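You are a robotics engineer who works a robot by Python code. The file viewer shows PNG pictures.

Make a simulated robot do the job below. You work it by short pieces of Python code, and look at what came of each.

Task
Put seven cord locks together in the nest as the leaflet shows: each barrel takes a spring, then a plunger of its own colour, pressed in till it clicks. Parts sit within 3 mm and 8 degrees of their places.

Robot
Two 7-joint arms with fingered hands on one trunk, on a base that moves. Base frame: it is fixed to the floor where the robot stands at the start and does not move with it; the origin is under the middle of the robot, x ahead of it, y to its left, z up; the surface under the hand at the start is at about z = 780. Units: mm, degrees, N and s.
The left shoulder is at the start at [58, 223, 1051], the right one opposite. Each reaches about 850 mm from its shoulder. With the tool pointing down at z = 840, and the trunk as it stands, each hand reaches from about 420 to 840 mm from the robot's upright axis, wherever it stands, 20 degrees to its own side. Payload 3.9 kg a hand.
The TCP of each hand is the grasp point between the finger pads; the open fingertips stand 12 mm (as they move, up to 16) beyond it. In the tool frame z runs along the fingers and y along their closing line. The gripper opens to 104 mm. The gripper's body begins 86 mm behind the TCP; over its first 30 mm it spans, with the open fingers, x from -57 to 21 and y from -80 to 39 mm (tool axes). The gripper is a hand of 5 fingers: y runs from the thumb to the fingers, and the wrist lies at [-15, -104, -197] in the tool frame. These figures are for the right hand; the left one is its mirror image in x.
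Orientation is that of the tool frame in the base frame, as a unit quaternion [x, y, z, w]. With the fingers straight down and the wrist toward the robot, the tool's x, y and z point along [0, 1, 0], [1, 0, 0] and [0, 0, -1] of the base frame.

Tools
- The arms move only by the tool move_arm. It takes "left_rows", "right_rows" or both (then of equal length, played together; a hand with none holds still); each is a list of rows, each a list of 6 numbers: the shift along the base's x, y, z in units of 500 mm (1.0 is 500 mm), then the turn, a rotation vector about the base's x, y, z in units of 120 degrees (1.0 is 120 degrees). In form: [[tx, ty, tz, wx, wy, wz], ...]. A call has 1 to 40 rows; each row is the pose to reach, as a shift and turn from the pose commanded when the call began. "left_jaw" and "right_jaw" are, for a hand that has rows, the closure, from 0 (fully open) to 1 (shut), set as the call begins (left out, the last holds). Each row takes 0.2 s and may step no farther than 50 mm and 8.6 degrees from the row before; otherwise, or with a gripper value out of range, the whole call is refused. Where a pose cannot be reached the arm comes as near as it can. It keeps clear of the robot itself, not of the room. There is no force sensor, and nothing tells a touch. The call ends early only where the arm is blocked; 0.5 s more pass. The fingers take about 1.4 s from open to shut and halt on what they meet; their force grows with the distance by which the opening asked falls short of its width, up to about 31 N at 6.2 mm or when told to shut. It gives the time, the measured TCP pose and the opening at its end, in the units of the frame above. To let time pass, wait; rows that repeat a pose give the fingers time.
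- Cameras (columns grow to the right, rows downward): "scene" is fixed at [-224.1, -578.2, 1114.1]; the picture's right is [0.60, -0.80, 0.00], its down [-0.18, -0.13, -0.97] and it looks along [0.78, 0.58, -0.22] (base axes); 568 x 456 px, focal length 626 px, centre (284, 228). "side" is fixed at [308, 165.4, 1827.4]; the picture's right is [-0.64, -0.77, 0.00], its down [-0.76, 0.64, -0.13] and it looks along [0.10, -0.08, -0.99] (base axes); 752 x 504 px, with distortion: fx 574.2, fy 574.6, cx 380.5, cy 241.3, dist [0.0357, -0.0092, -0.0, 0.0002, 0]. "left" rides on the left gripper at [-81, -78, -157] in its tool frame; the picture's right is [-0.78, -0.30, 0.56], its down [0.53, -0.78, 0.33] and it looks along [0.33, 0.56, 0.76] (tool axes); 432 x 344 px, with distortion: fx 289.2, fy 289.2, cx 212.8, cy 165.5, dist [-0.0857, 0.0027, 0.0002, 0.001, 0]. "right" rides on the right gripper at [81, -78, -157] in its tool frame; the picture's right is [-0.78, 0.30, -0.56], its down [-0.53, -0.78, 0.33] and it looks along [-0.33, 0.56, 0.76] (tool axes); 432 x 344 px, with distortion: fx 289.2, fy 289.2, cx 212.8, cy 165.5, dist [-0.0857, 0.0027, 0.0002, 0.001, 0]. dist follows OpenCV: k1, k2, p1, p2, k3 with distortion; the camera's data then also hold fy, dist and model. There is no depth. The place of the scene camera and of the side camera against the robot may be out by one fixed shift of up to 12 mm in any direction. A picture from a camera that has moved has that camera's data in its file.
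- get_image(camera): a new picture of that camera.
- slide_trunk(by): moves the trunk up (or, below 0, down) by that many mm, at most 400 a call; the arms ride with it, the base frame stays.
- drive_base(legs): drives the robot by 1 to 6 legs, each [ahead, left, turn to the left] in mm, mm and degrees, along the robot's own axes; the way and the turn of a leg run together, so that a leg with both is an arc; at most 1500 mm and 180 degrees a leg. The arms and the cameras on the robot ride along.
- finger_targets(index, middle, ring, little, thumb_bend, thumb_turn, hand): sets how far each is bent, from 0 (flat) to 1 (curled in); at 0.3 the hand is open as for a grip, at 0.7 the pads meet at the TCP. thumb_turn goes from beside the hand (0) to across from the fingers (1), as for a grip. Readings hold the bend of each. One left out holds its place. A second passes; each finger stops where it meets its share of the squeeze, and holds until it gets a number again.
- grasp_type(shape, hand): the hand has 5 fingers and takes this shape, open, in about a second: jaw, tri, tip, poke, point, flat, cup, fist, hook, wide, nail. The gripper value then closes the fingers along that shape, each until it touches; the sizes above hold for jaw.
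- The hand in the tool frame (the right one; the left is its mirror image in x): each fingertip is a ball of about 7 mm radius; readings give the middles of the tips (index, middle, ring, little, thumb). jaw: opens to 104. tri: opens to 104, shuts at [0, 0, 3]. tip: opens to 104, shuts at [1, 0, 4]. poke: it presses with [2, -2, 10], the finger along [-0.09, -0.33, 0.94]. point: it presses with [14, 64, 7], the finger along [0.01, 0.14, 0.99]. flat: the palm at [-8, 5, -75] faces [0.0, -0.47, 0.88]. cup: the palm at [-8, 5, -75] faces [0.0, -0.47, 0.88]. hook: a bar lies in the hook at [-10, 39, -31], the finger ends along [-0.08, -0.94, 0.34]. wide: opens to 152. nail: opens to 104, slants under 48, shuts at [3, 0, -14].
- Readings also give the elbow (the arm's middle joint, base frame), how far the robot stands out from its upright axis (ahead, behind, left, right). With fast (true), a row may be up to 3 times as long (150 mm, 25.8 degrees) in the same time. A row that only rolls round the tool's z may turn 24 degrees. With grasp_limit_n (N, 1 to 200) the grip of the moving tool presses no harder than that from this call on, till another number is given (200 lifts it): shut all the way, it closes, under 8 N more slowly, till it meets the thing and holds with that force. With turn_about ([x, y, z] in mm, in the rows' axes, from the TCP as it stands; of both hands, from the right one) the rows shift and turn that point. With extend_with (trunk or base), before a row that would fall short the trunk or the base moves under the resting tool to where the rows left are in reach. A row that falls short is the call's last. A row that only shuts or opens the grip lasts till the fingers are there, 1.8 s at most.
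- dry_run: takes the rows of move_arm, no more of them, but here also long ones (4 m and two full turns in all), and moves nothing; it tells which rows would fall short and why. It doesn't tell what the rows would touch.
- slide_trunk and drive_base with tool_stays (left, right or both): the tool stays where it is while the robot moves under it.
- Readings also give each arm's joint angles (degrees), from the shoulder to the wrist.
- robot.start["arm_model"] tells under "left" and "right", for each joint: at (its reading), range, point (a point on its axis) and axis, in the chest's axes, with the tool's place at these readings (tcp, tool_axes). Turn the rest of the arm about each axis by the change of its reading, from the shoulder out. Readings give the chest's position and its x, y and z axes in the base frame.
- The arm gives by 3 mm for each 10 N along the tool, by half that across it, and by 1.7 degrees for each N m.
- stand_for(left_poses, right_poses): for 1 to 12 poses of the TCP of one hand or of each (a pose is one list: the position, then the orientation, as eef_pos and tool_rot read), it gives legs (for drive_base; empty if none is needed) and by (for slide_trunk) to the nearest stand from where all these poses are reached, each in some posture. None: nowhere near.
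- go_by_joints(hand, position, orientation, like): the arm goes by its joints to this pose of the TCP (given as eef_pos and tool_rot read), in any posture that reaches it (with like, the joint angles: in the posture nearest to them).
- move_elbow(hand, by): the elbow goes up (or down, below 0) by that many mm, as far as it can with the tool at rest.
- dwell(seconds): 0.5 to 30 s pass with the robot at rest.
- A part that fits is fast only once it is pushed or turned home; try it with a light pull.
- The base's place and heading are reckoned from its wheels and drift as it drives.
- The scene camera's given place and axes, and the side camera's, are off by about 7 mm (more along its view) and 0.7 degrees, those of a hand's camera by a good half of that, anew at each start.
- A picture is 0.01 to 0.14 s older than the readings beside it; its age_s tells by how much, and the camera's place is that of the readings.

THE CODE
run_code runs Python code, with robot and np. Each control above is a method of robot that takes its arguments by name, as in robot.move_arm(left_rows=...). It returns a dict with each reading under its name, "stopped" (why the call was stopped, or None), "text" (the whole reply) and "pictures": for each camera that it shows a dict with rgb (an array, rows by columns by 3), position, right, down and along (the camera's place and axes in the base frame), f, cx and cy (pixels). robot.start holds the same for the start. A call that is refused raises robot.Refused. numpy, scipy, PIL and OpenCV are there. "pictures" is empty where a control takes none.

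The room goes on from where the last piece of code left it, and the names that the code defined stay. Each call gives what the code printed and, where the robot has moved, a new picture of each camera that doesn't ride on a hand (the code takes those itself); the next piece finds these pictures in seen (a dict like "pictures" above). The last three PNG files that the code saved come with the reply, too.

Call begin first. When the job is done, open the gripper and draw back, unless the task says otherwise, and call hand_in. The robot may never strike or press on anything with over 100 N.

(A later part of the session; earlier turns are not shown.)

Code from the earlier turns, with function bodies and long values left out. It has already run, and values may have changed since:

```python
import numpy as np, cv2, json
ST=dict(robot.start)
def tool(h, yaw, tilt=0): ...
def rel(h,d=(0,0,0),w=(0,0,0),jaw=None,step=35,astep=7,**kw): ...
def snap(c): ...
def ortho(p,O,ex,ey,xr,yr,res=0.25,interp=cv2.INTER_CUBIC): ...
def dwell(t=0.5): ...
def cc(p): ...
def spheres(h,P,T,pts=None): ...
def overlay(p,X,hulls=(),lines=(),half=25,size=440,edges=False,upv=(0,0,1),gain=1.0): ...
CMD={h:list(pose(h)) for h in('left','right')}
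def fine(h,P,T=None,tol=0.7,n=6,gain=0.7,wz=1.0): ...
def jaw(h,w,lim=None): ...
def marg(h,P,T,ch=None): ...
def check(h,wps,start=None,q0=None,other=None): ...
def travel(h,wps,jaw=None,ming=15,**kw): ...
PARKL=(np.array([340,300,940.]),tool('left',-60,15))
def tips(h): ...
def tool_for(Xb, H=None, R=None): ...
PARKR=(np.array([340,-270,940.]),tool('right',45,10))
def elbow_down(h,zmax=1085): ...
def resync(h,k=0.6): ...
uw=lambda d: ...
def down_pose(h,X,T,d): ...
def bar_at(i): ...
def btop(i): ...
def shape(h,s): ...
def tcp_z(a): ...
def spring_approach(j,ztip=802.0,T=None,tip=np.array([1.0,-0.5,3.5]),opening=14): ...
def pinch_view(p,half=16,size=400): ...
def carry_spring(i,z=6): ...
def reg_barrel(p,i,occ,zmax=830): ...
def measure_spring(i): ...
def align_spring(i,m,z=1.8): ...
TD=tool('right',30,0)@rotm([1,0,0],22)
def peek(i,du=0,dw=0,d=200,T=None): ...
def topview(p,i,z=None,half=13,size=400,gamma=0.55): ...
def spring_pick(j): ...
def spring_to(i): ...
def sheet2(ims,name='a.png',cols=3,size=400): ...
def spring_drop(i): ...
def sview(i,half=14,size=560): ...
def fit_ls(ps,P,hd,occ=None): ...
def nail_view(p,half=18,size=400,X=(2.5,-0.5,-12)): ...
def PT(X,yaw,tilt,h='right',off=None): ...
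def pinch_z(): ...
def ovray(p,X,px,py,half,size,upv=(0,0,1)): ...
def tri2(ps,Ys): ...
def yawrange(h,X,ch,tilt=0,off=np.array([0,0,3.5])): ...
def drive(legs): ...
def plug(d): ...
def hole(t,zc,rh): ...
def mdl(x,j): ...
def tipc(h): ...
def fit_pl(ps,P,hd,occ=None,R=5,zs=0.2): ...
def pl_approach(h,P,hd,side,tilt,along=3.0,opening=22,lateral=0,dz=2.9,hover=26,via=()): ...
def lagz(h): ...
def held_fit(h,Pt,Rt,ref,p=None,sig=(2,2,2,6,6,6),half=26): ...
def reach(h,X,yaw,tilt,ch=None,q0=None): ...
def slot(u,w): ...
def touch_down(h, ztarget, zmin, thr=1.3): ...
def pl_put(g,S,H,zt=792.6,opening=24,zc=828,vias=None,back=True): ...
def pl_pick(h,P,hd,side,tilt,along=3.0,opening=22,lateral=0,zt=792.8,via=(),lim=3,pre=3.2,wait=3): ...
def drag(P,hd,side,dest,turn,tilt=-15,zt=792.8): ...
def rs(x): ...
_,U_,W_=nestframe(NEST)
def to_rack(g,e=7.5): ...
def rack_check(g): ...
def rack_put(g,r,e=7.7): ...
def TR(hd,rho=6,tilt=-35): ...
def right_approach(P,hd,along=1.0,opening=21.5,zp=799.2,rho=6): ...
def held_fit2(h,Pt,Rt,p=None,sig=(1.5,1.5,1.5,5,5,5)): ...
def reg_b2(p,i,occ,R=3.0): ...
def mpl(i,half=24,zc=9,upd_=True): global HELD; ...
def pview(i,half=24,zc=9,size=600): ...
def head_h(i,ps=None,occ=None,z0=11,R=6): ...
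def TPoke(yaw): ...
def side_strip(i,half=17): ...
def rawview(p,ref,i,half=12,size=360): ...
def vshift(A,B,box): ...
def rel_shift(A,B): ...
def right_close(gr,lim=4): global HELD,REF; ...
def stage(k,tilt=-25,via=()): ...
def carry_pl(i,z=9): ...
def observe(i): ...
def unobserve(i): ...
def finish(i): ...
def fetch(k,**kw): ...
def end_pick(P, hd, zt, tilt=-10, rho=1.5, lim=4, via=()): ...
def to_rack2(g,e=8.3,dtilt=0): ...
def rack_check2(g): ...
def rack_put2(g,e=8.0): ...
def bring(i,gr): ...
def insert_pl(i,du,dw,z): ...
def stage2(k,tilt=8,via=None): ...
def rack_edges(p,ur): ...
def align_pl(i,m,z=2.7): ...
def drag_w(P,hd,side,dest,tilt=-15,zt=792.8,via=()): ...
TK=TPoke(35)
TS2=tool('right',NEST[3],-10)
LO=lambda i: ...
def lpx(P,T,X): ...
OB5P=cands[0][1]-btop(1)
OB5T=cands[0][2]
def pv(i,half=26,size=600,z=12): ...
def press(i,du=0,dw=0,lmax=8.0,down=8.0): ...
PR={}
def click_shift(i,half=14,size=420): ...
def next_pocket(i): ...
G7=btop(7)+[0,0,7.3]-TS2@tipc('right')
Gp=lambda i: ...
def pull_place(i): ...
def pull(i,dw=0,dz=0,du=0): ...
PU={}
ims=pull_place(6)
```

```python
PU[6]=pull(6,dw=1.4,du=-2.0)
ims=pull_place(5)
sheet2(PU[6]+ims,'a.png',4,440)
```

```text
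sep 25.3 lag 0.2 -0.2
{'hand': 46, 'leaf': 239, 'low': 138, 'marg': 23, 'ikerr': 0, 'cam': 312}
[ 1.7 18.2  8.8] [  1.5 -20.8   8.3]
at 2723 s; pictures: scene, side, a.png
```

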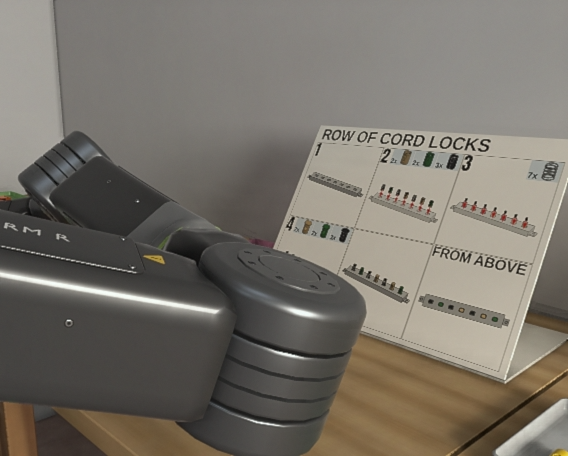

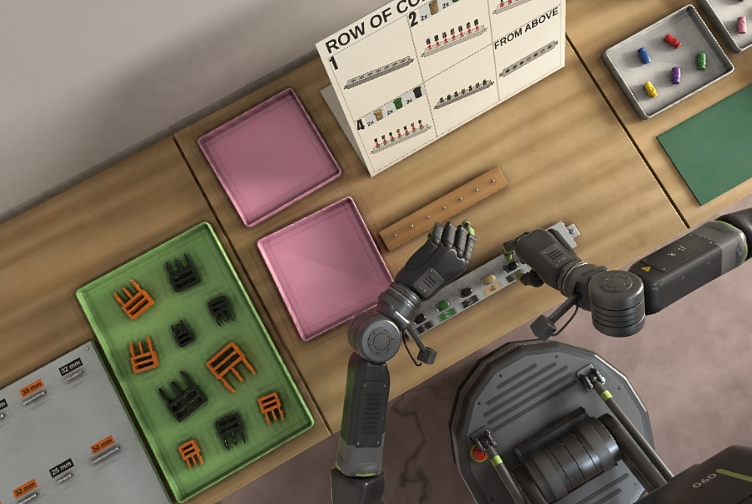

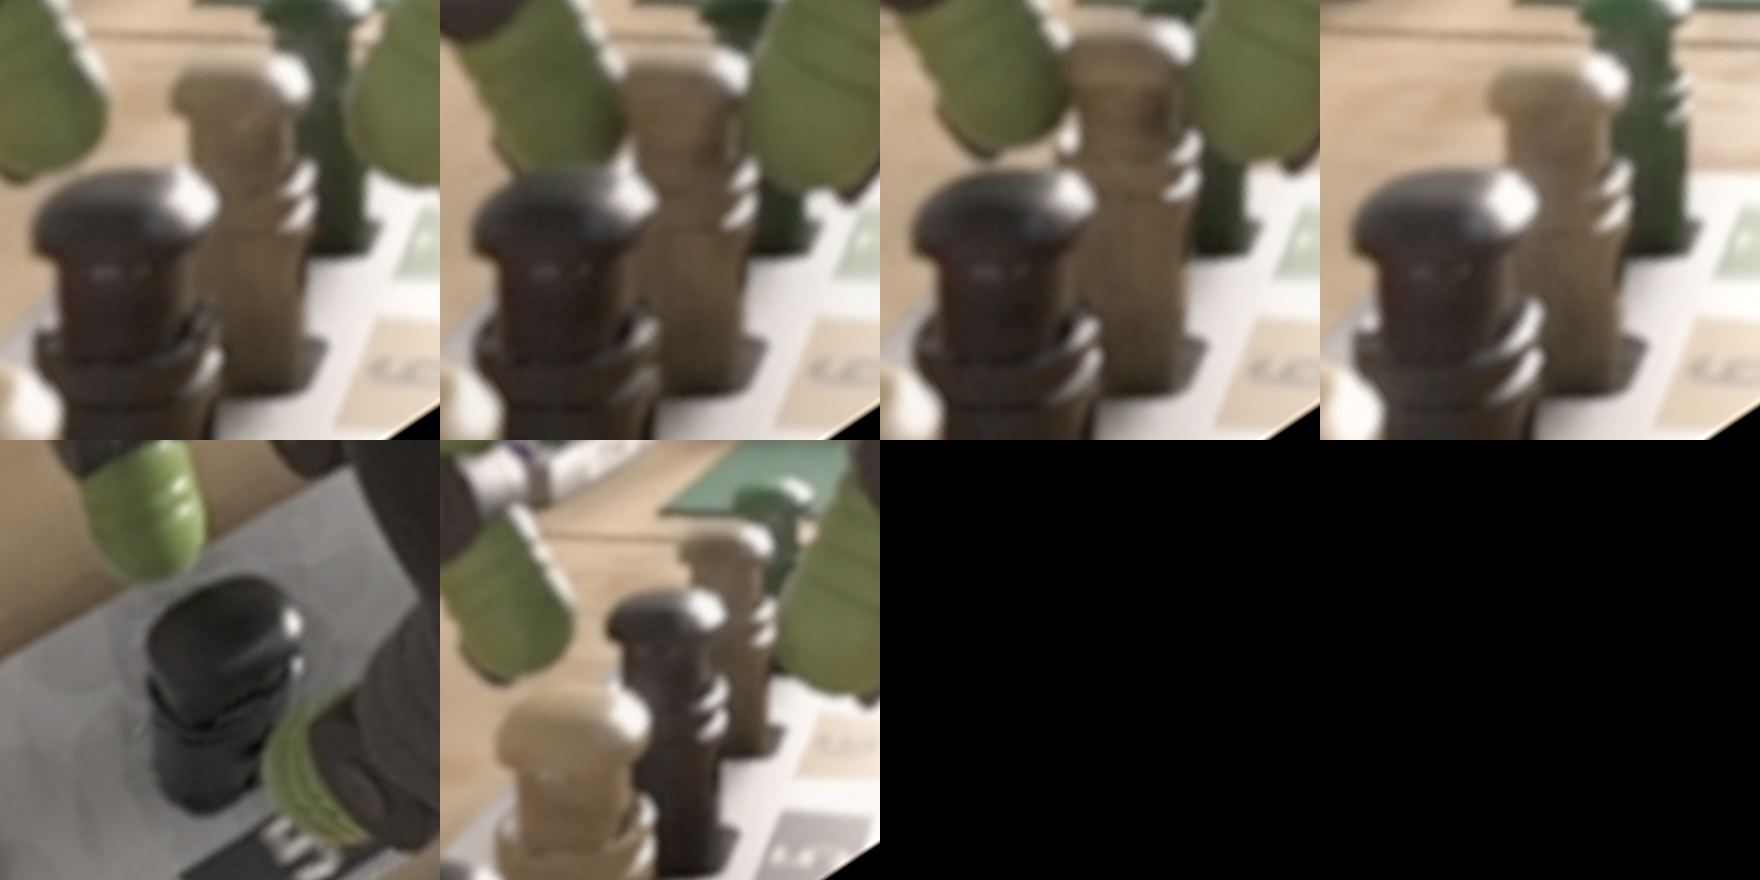

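```python
PU[5]=pull(5,dw=0.9,du=-0.8)
ims=pull_place(3)
sheet2(PU[5]+ims,'a.png',4,440)
```

```text
sep 22.8 lag 0.1 0.6
{'hand': 46, 'leaf': 239, 'low': 139, 'marg': 24, 'ikerr': 0, 'cam': 356}
[ 1.5 19.8  7.9] [  1.2 -18.1   8.9]
at 2742 s; pictures: scene, side, a.png
```

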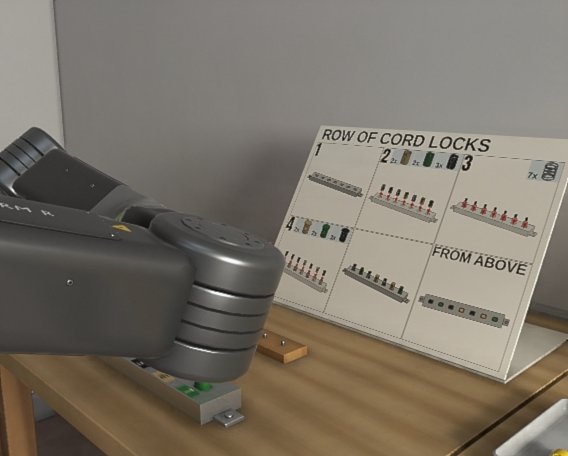

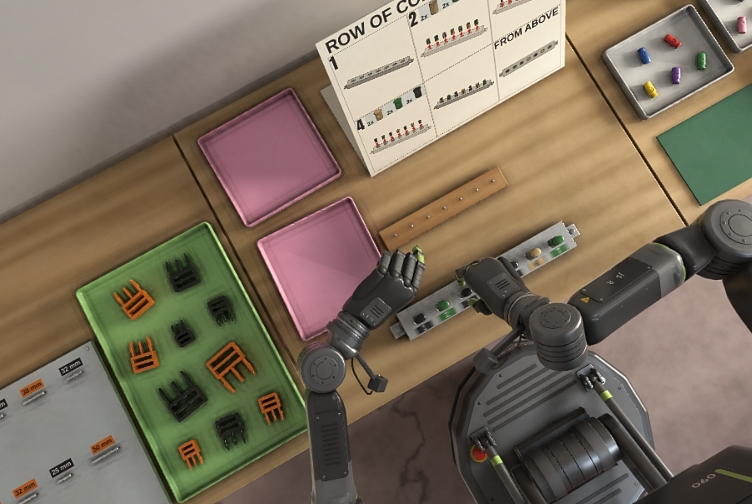

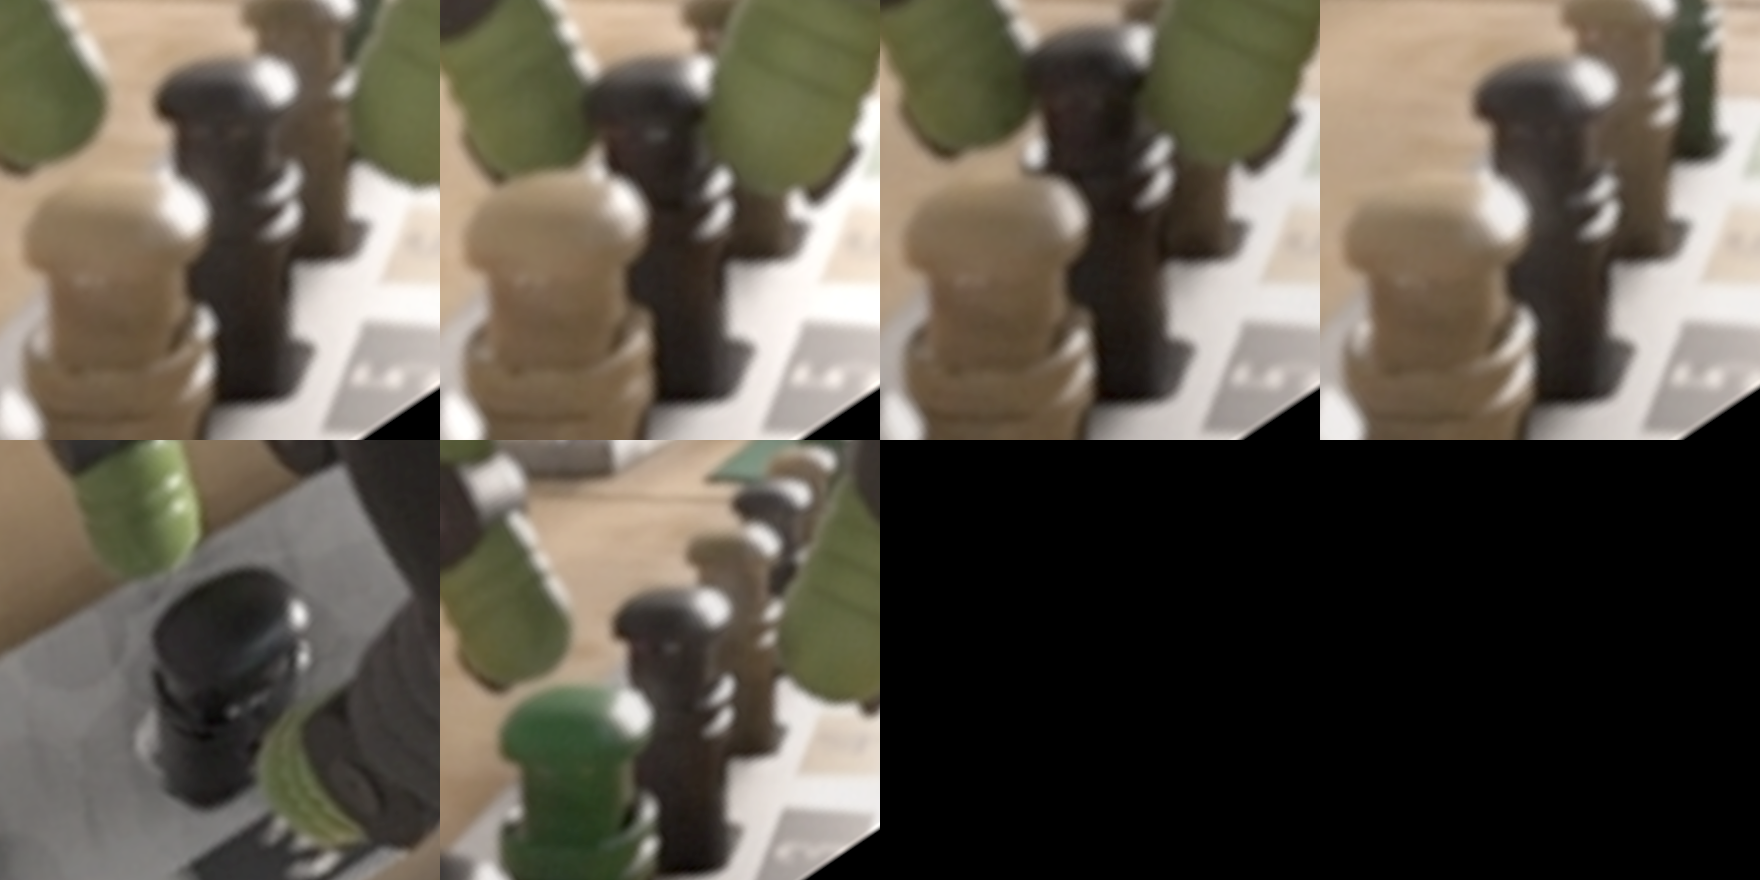

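```python
PU[3]=pull(3,dz=0.8,du=0.5)
ims=pull_place(2)
sheet2(PU[3]+ims,'a.png',4,440)
```

```text
sep 23.2 lag 1.0 -1.1
{'hand': 46, 'leaf': 240, 'low': 142, 'marg': 22, 'ikerr': 0, 'cam': 434}
[ 1.  18.8  5.9] [  0.8 -18.9   7.6]
at 2761 s; pictures: scene, side, a.png
```

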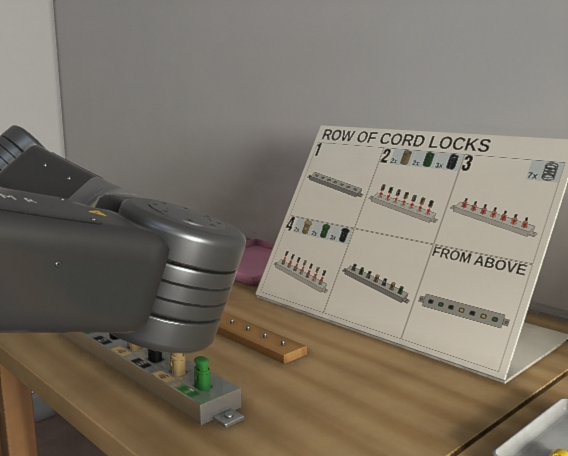

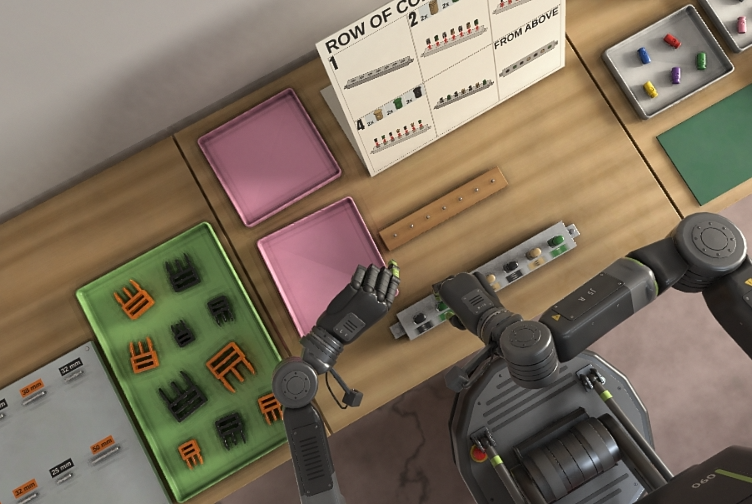

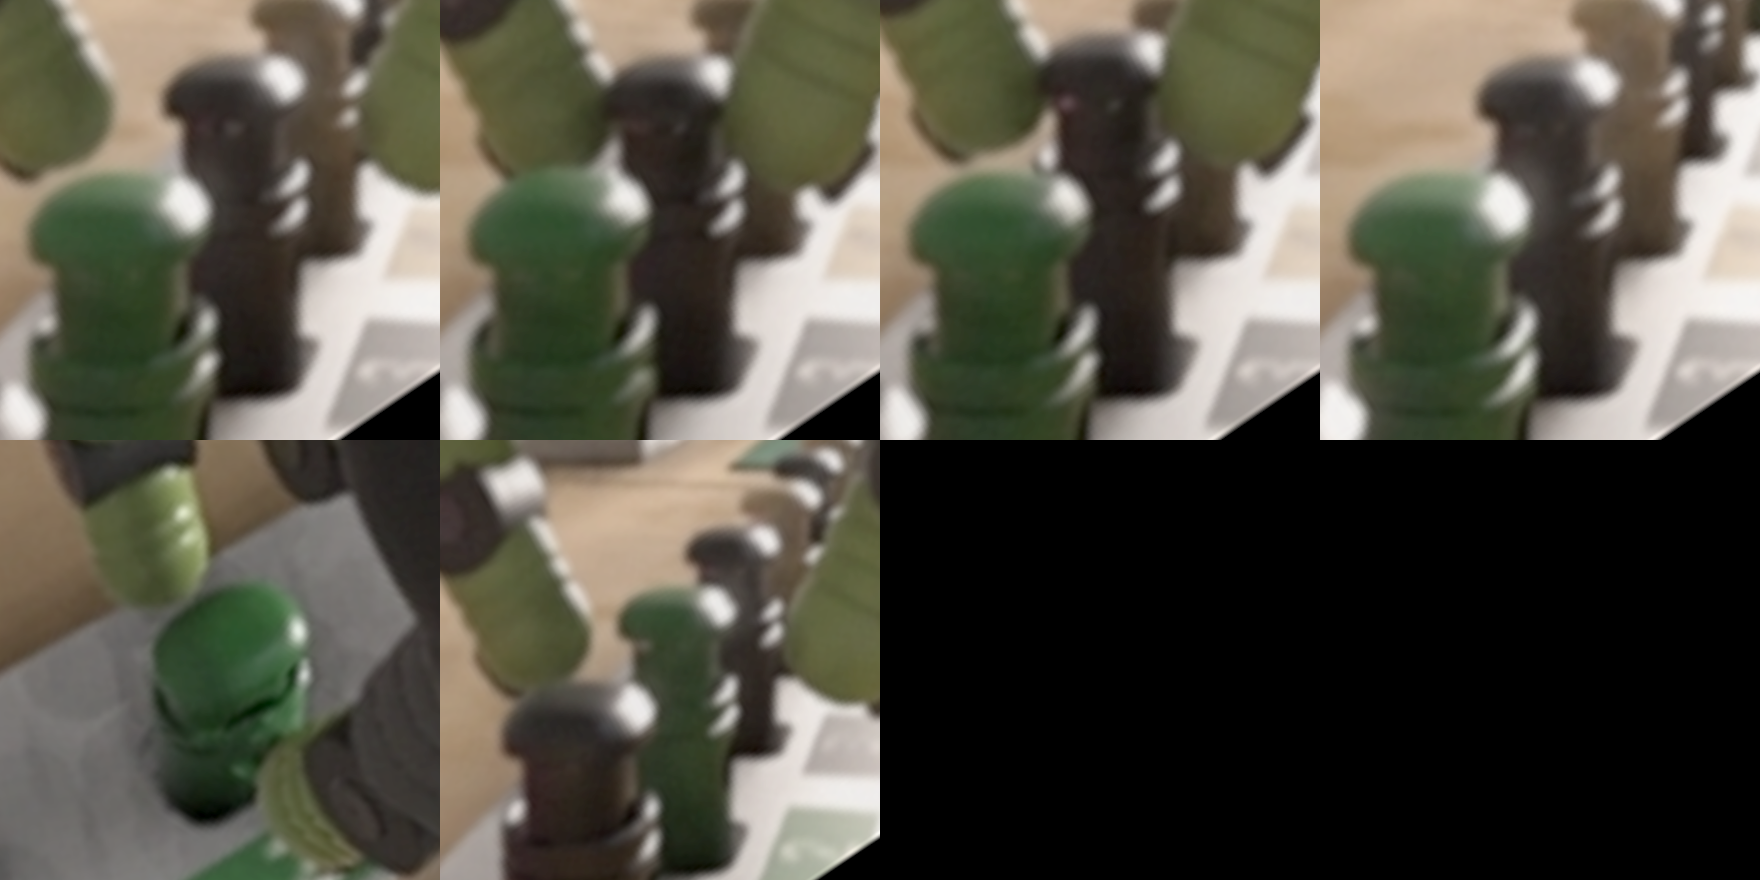

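```python
PU[2]=pull(2,dz=1.5,du=1.6,dw=1.1)
ims=pull_place(1)
sheet2(PU[2]+ims,'a.png',4,440)
```

```text
sep 24.2 lag 0.5 0.3
{'hand': 48, 'leaf': 244, 'low': 147, 'marg': 17, 'ikerr': 0, 'cam': 470}
[ 2.6 18.8  6.9] [  3.  -17.8   7.8]
at 2779 s; pictures: scene, side, a.png
```

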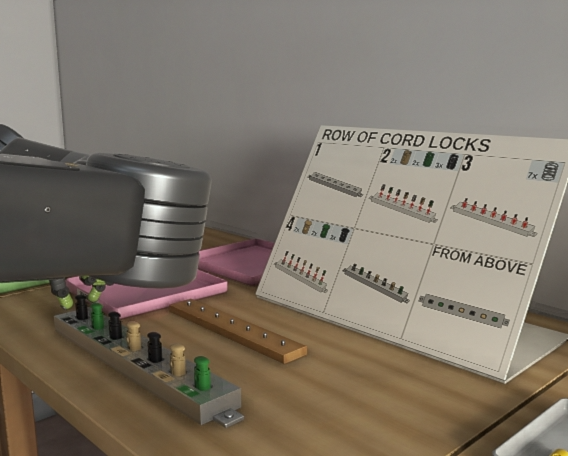

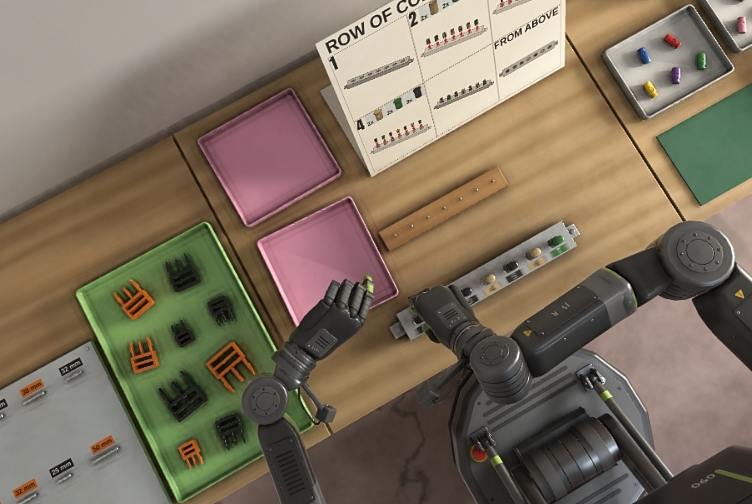

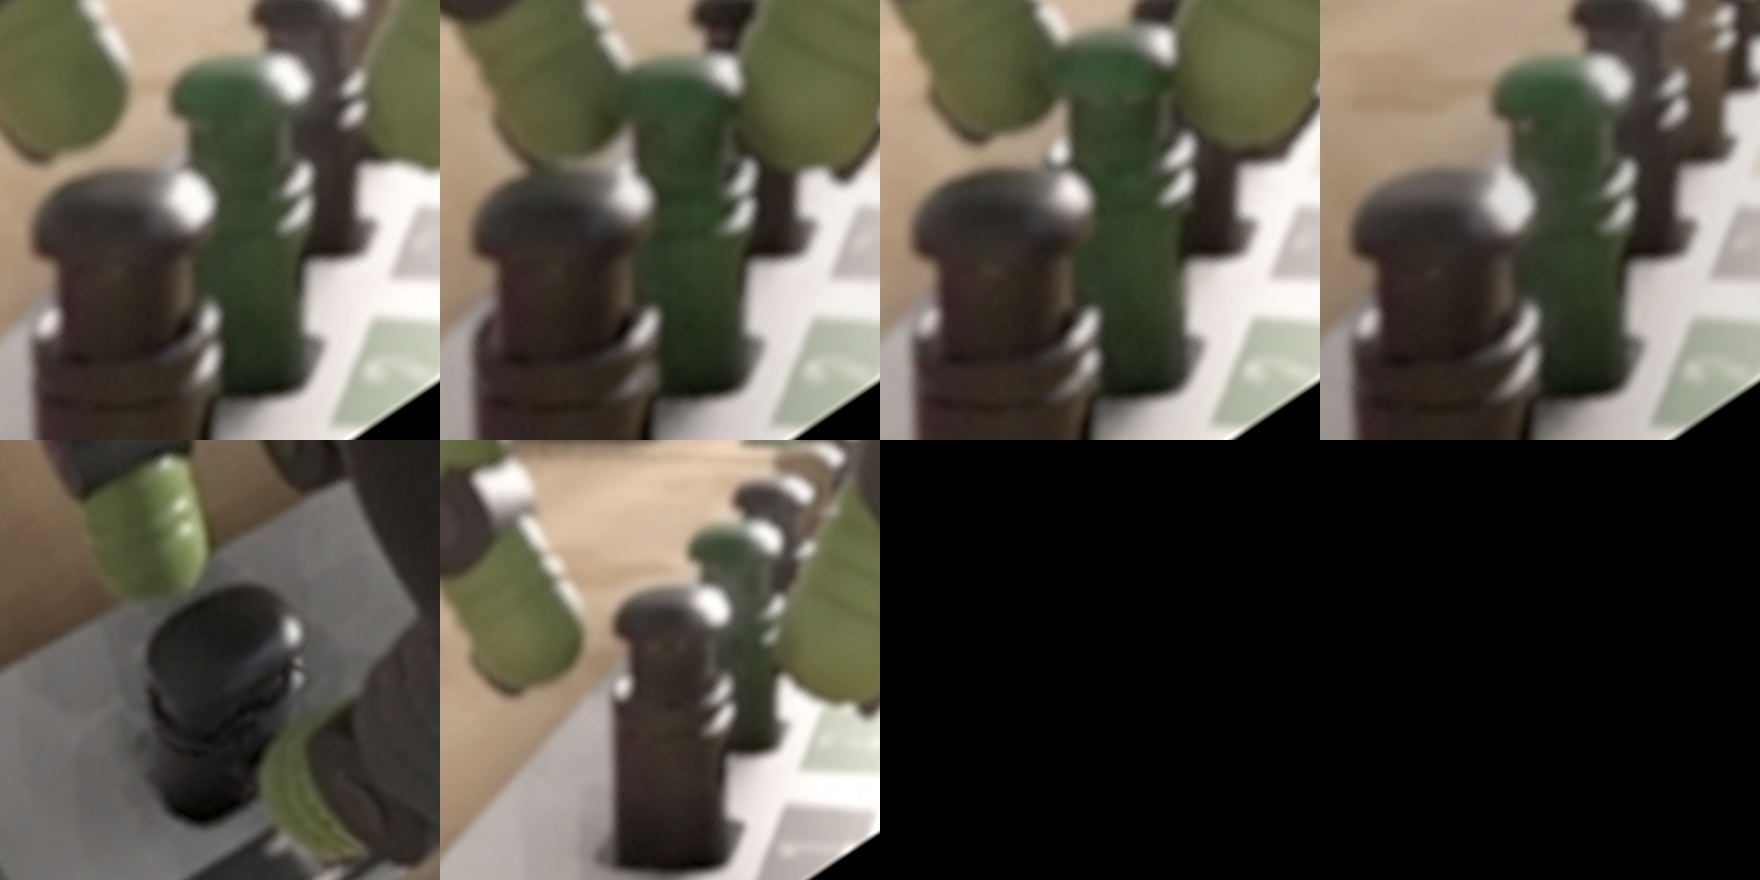

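```python
PU[1]=pull(1,dz=1.3,du=1.0,dw=0.8)
sheet2(PU[1],'a.png',4,440)
print(travel('right',[(CMD['right'][0]+[10,-10,40],CMD['right'][1]),PARKR],step=25));elbow_down('right');dwell()
b=cc(snap('left'));sheet2([overlay(b,btop(2)+[0,0,-6],half=42,size=900,gain=1.3)],'b.png',1,900)
```

```text
sep 25.1 lag 0.1 0.2
{'hand': 47, 'leaf': 152, 'low': 195, 'marg': 19, 'ikerr': 0, 'cam': 244}
at 2796 s; pictures: scene, side, a.png, b.png
```

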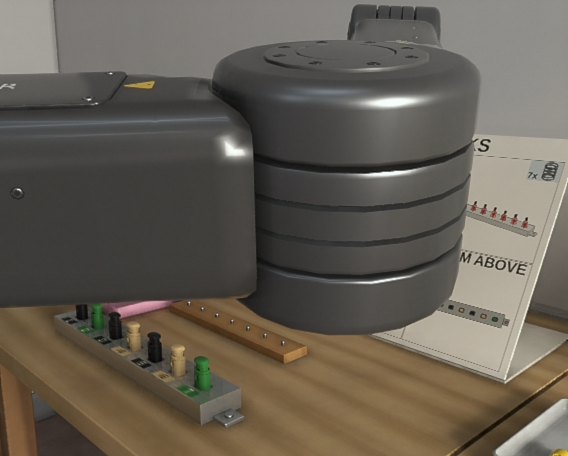

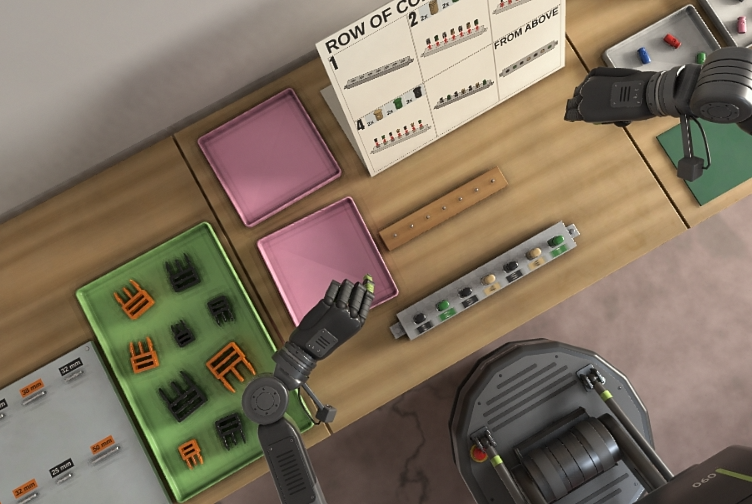

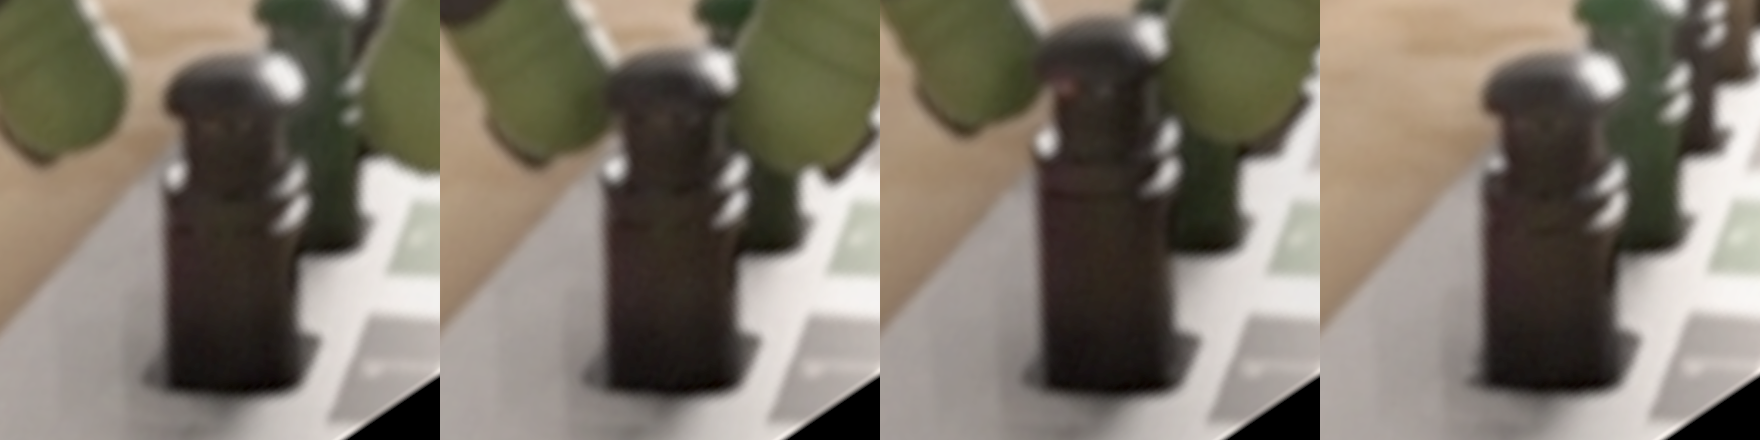

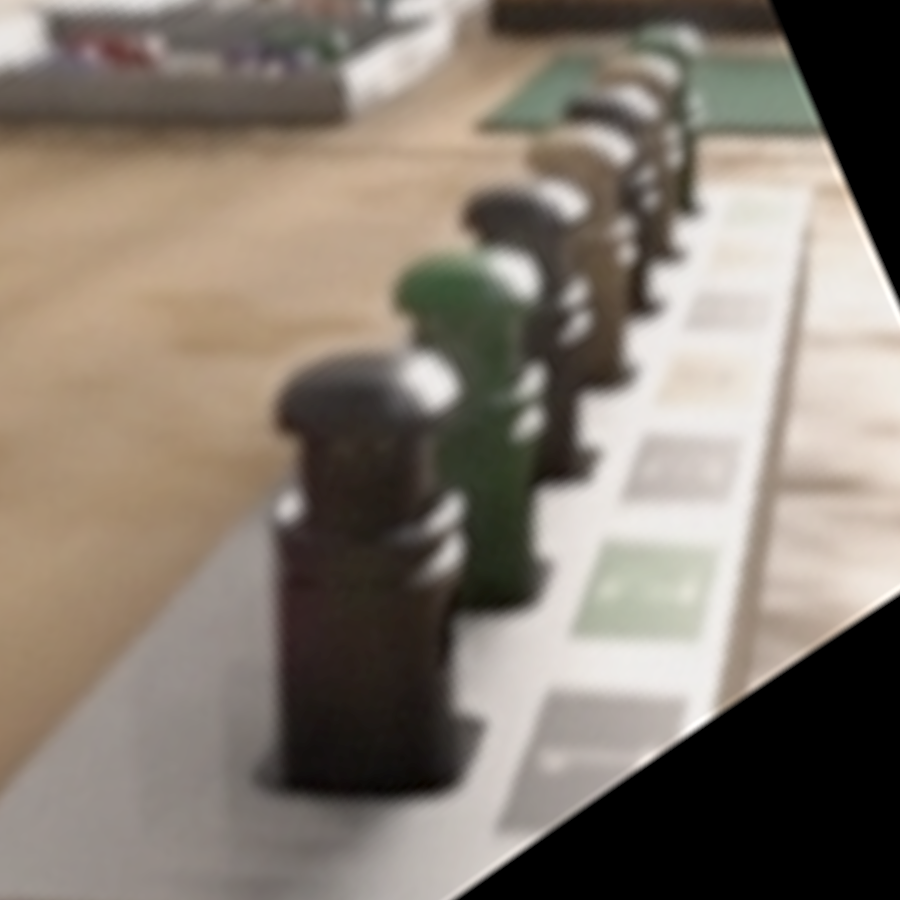

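```python
print(travel('left',[(CMD['left'][0]+[0,40,55],CMD['left'][1]),PARKL],step=25))
FV=[];ims=[]
for k,i in enumerate((6,4,2)):
    Pi,Ti=tool_for(btop(i)+[0,0,45])
    wps=[(Pi+W_*70+[0,0,30],tool('right',35,10)),(Pi+W_*30+[0,0,15],tool('right',62,35)),(Pi,Ti)] if k==0 else [(Pi,Ti)]
    print(travel('right',wps,step=22,astep=6),ST['right_elbow']);dwell()
    a=cc(snap('right'));FV.append(a);ims.append(overlay(a,btop(i)+[0,0,-4],[bar_at(j) for j in range(max(1,i-1),min(7,i+1)+1)],half=64,size=1000,gain=1.35)[280:720])
from PIL import Image
Image.fromarray(np.vstack(ims[::-1]).astype(np.uint8)).save('a.png')
```

```text
{'hand': 393, 'leaf': 243, 'low': 96, 'marg': 27, 'ikerr': 0, 'cam': 999}
{'hand': 302, 'leaf': 165, 'low': 165, 'marg': 11, 'ikerr': 0, 'cam': 247} [-15.8, -443.2, 1049.0]
{'hand': 235, 'leaf': 280, 'low': 165, 'marg': 13, 'ikerr': 0, 'cam': 293} [49.6, -359.7, 1045.6]
{'hand': 154, 'leaf': 280, 'low': 165, 'marg': 24, 'ikerr': 0, 'cam': 390} [87.5, -270.8, 1040.5]
at 2808 s; pictures: scene, side, a.png
```

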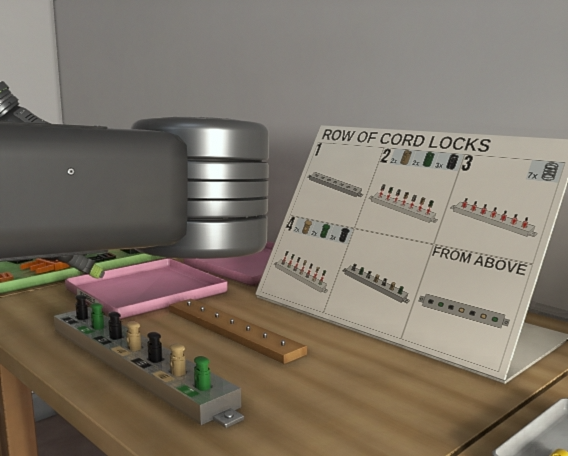

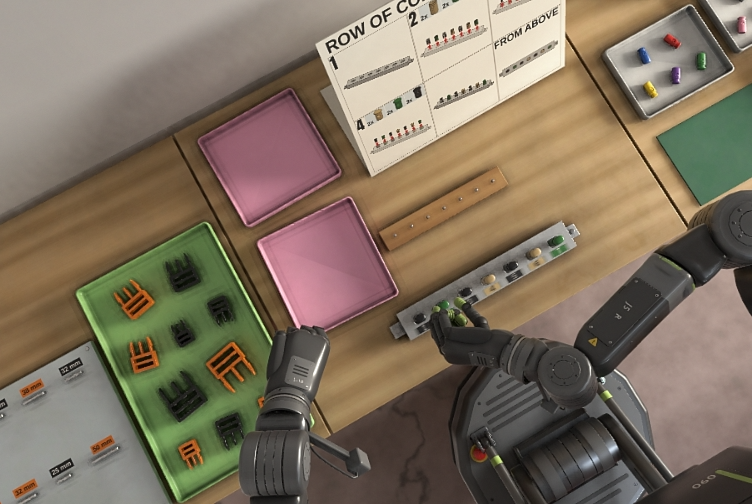

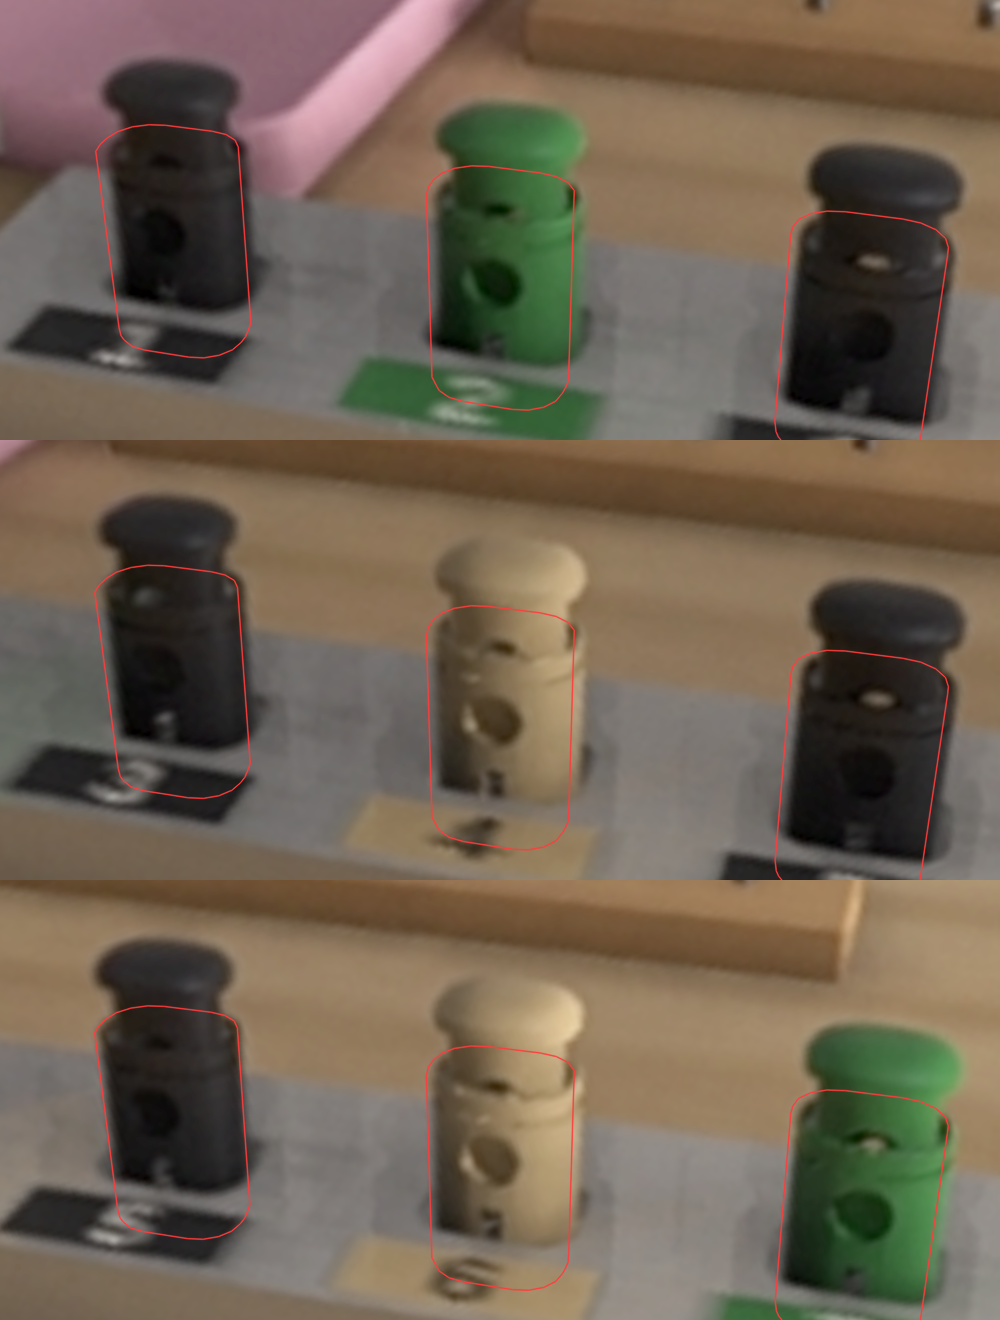

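```python
rel('right',[0,0,15]);tv=[];PK2={}
for i in range(1,8):
    PK2[i]=peek(i,d=215);tv.append(topview(PK2[i],i,z=btop(i)[2]+7.5,half=15,size=360,gamma=0.7))
print(ST['right_elbow'])
# heading of each head from its outline: fit a superellipse to the edge gradient
def head_yaw(im,half=15):
    n=im.shape[0];k=n/(2*half);g=cv2.GaussianBlur(im.astype(np.float32),(0,0),3);gx=cv2.Sobel(g,cv2.CV_32F,1,0);gy=cv2.Sobel(g,cv2.CV_32F,0,1)
    t=np.linspace(0,2*np.pi,90,endpoint=False)
    def curve(p):
        x=p[3]*np.sign(np.cos(t))*np.abs(np.cos(t))**0.8;y=p[4]*np.sign(np.sin(t))*np.abs(np.sin(t))**0.8;c,s=np.cos(np.radians(p[2])),np.sin(np.radians(p[2]))
        return np.c_[n/2+k*(p[0]+c*x-s*y),n/2-k*(p[1]+s*x+c*y)]
    def sc(p):
        Q=curve(p).astype(np.float32);d=np.roll(Q,-1,0)-np.roll(Q,1,0);N=np.c_[d[:,1],-d[:,0]];N/=np.linalg.norm(N,axis=1)[:,None]
        v=np.linalg.norm(cv2.remap(gx,Q[None,:,0],Q[None,:,1],1)[0]*N[:,:1]+cv2.remap(gy,Q[None,:,0],Q[None,:,1],1)[0]*N[:,1:],axis=1);return -np.sqrt(v+1).mean()
    from scipy.optimize import minimize
    best=min((minimize(lambda q:sc(np.r_[q[:2],q[2]*5,9.4,6.8]),[a,b,0.01],method='Nelder-Mead',options=dict(initial_simplex=np.array([[a,b,0],[a+.7,b,0],[a,b+.7,0],[a,b,.7]]))) for a in(-1.5,0,1.5) for b in(-1.5,0,1.5)),key=lambda r:r.fun)
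    p=np.r_[best.x[:2],best.x[2]*5,9.4,6.8];o=im.copy();cv2.polylines(o,[curve(p).astype(np.int32)],True,(255,0,0),1);return p,o
out=[]
for i,im in enumerate(tv):
    p,o=head_yaw(np.ascontiguousarray(im));print(i+1,p[:3].round(1));out.append(o)
sheet2(out,'a.png',4,360)
```

```text
[11.2, -417.1, 1052.4]
1 [ 1.1 -0.5  2.2]
2 [-0.1  0.1  8.5]
3 [ 0.3  0.  -0.2]
4 [-0.2 -1.1 -2.3]
5 [ 0.2 -0.7 -1.5]
6 [ 0.  -0.5  0.9]
7 [-0.4 -0.3 -1.3]
at 2821 s; pictures: scene, side, a.png
```

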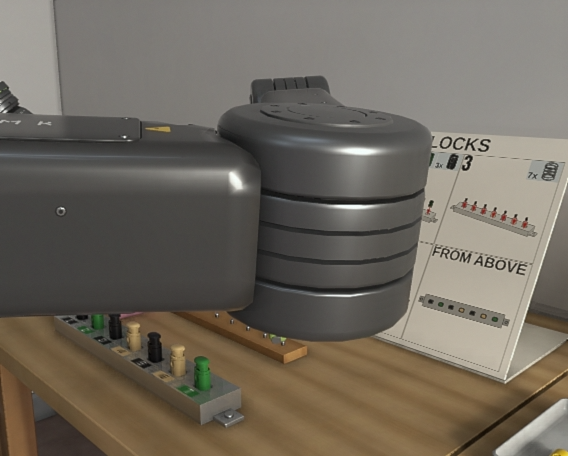

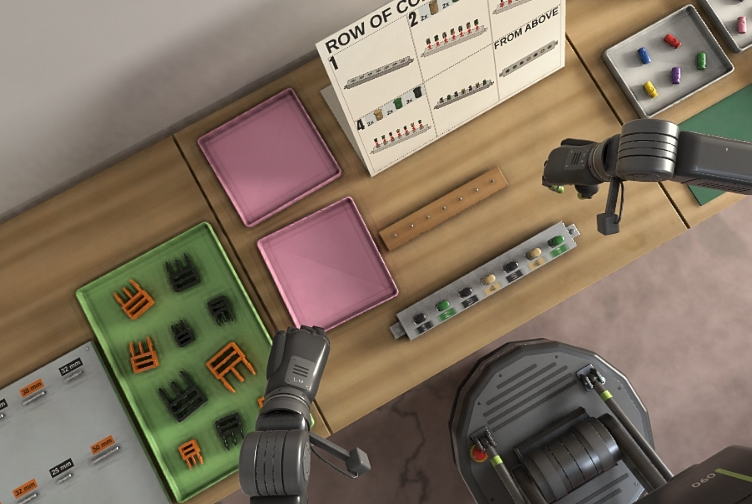

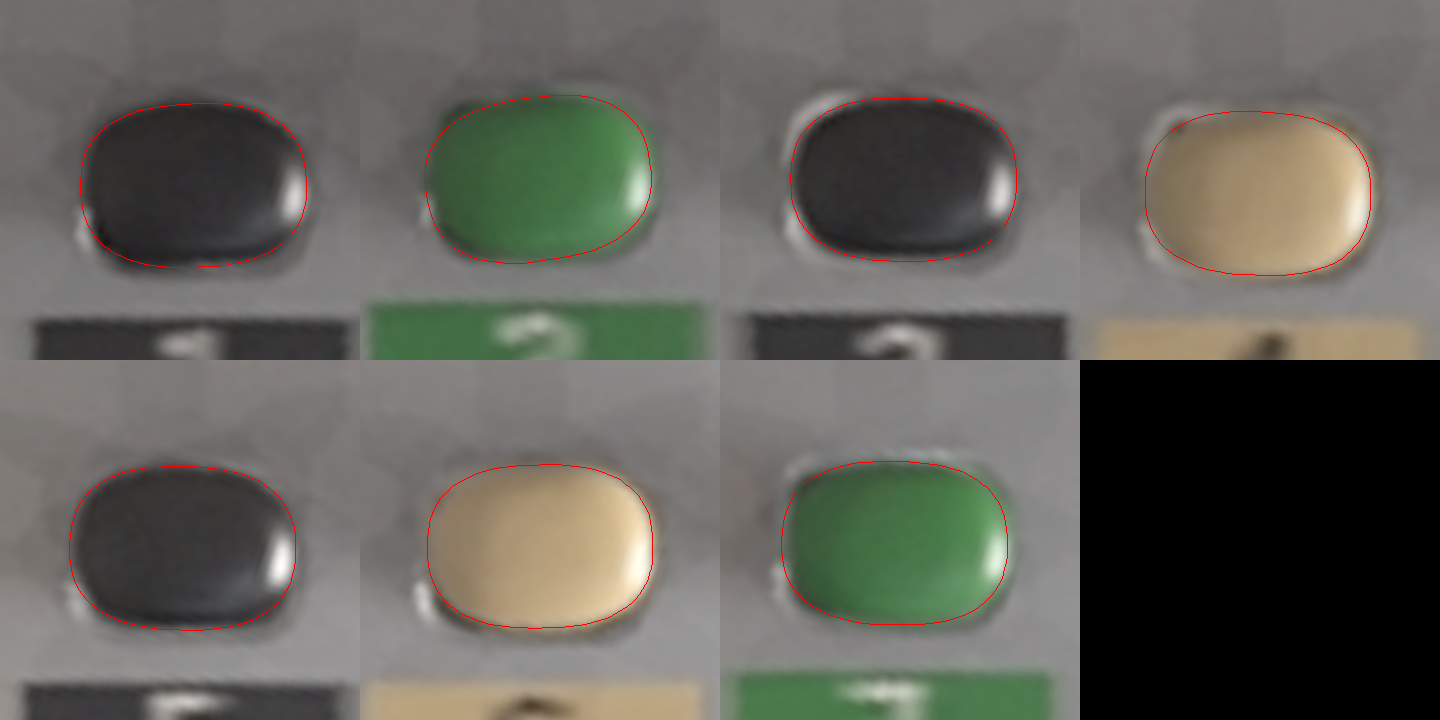

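```python
for d in (215,185,170):
    P=down_pose('right',btop(2),TD,d);S=spheres('right',P,TD);print(d,uw(P-btop(2)),(S[:,2]-S[:,3]).min().round(),marg('right',P,TD))
def gfit(p,i,z=7.5):
    half=15;n=360;k=n/(2*half)
    im=topview(p,i,z=btop(i)[2]+z,half=half,size=n,gamma=1.0).astype(np.float32);g=(im[...,1]-0.5*(im[...,0]+im[...,2]))/(im.sum(2)+20)
    g=cv2.GaussianBlur(g,(0,0),2);m_=g>0.5*np.median(g[160:200,160:200]);m_[290:]=0
    nlab,lab=cv2.connectedComponents(m_.astype(np.uint8));m_=lab==lab[180,180];ys,xs=np.nonzero(m_);C=np.cov(np.c_[xs,-ys].T);w,v=np.linalg.eigh(C)
    ang=(np.degrees(np.arctan2(v[1,1],v[0,1]))+90)%180-90
    return round(ang,1),np.round([(xs.mean()-180)/k,(180-ys.mean())/k],1),np.round(4*np.sqrt(w)/k,1)
for j,i in((2,2),(1,2),(3,2),(7,7),(6,7)): print(j,i,gfit(PK2[j],i))
sheet2([topview(PK2[j],i,z=btop(i)[2]+7.5,half=14,size=500,gamma=0.7) for j,i in((2,2),(1,2),(3,2),(7,7))],'a.png',4,450)
```

```text
215 [53.7 63.3 39.9] 843.0 23
185 [53.7 63.3  9.9] 813.0 23
170 [53.7 63.3 -5.1] 798.0 23
2 2 (np.float64(7.0), array([-0.1,  0.2]), array([13.8, 18. ]))
1 2 (np.float64(9.1), array([ 0.7, -1. ]), array([13.7, 20.7]))
3 2 (np.float64(-1.0), array([ 1.9, -0.7]), array([13.7, 23.1]))
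7 7 (np.float64(3.5), array([-0.3, -0.3]), array([13.7, 18. ]))
6 7 (np.float64(6.9), array([-0.5, -1.4]), array([13.5, 19.3]))
at 2821 s; pictures: a.png
```

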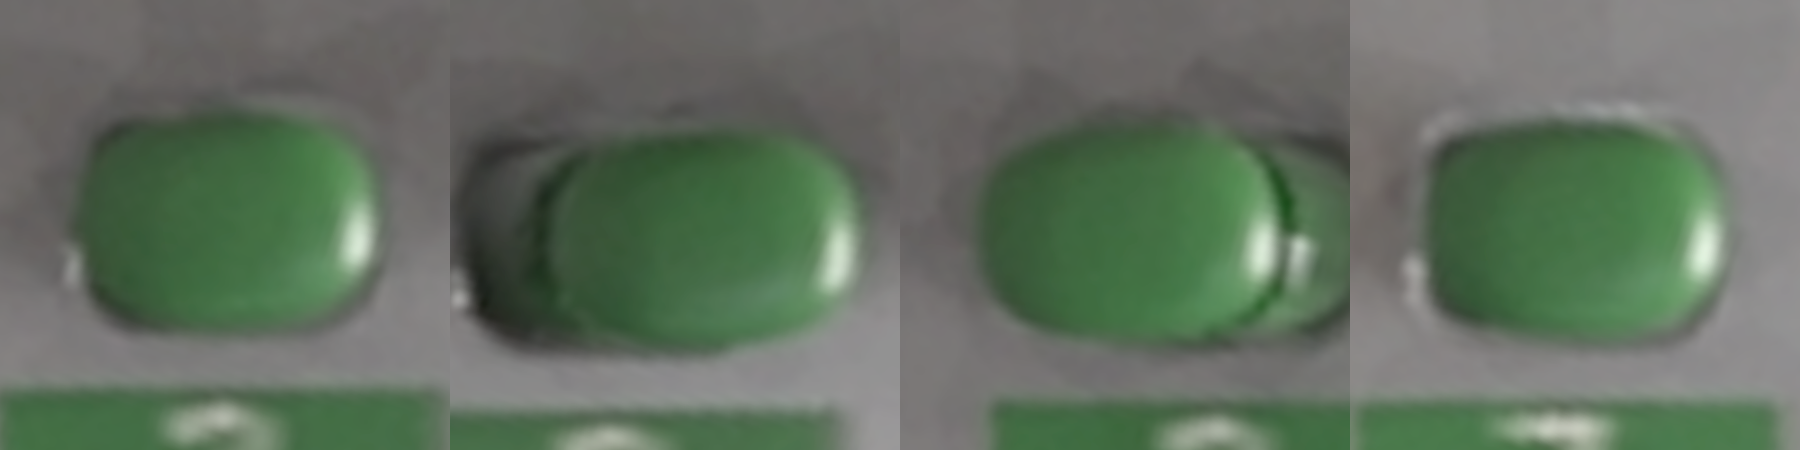

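```python
def front(i,du=0,z=30,first=False):
    Pi,Ti=tool_for(btop(i)+[0,0,z]+U_*du)
    wps=[(Pi+[0,0,15],Ti),(Pi,Ti)]
    travel('right',wps,step=20,astep=6);dwell();return cc(snap('right'))
Pi,Ti=tool_for(btop(7)+[0,0,50])
print(travel('right',[(CMD['right'][0]+[0,0,25],CMD['right'][1]),(Pi+W_*30+[0,0,15]-U_*40,tool('right',62,35)),(Pi-U_*40,Ti)],step=20,astep=6))
FR={}
for i in(7,6,4,2):
    FR[i]=[front(i,du) for du in(-12,-35)]
    print(i,[uw(p['position']-btop(i)) if 'position' in p else None for p in FR[i]],ST['right_elbow'])
def frect(p,i,w,half=14,size=420,z=-6):
    return ortho(p,btop(i)+W_*w+[0,0,z],U_,np.array([0,0,1.]),(-half,half-1e-6),(-half-4+1e-6,half+4),2*half/size)
sheet2([np.clip(frect(FR[i][k],i,-6.7).astype(float)*1.3,0,255).astype(np.uint8)[60:480,:420] for k in(0,1) for i in(2,4,6,7)],'a.png',4,420)
```

```text
{'hand': 312, 'leaf': 184, 'low': 170, 'marg': 10, 'ikerr': 0, 'cam': 254}
7 [array([  43.9, -188.9,   87.9]), array([  19. , -189.2,   85. ])] [-31.4, -452.0, 1014.9]
6 [array([  40.9, -189.4,   87.9]), array([  18.7, -189.4,   89.5])] [7.4, -411.0, 1009.1]
4 [array([  40.5, -189.8,   87.9]), array([  18.1, -190.3,   86. ])] [64.6, -324.4, 1002.1]
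2 [array([  40.6, -189.9,   83.5]), array([  16.7, -191. ,   88.1])] [87.5, -233.7, 999.8]
at 2838 s; pictures: scene, side, a.png
```

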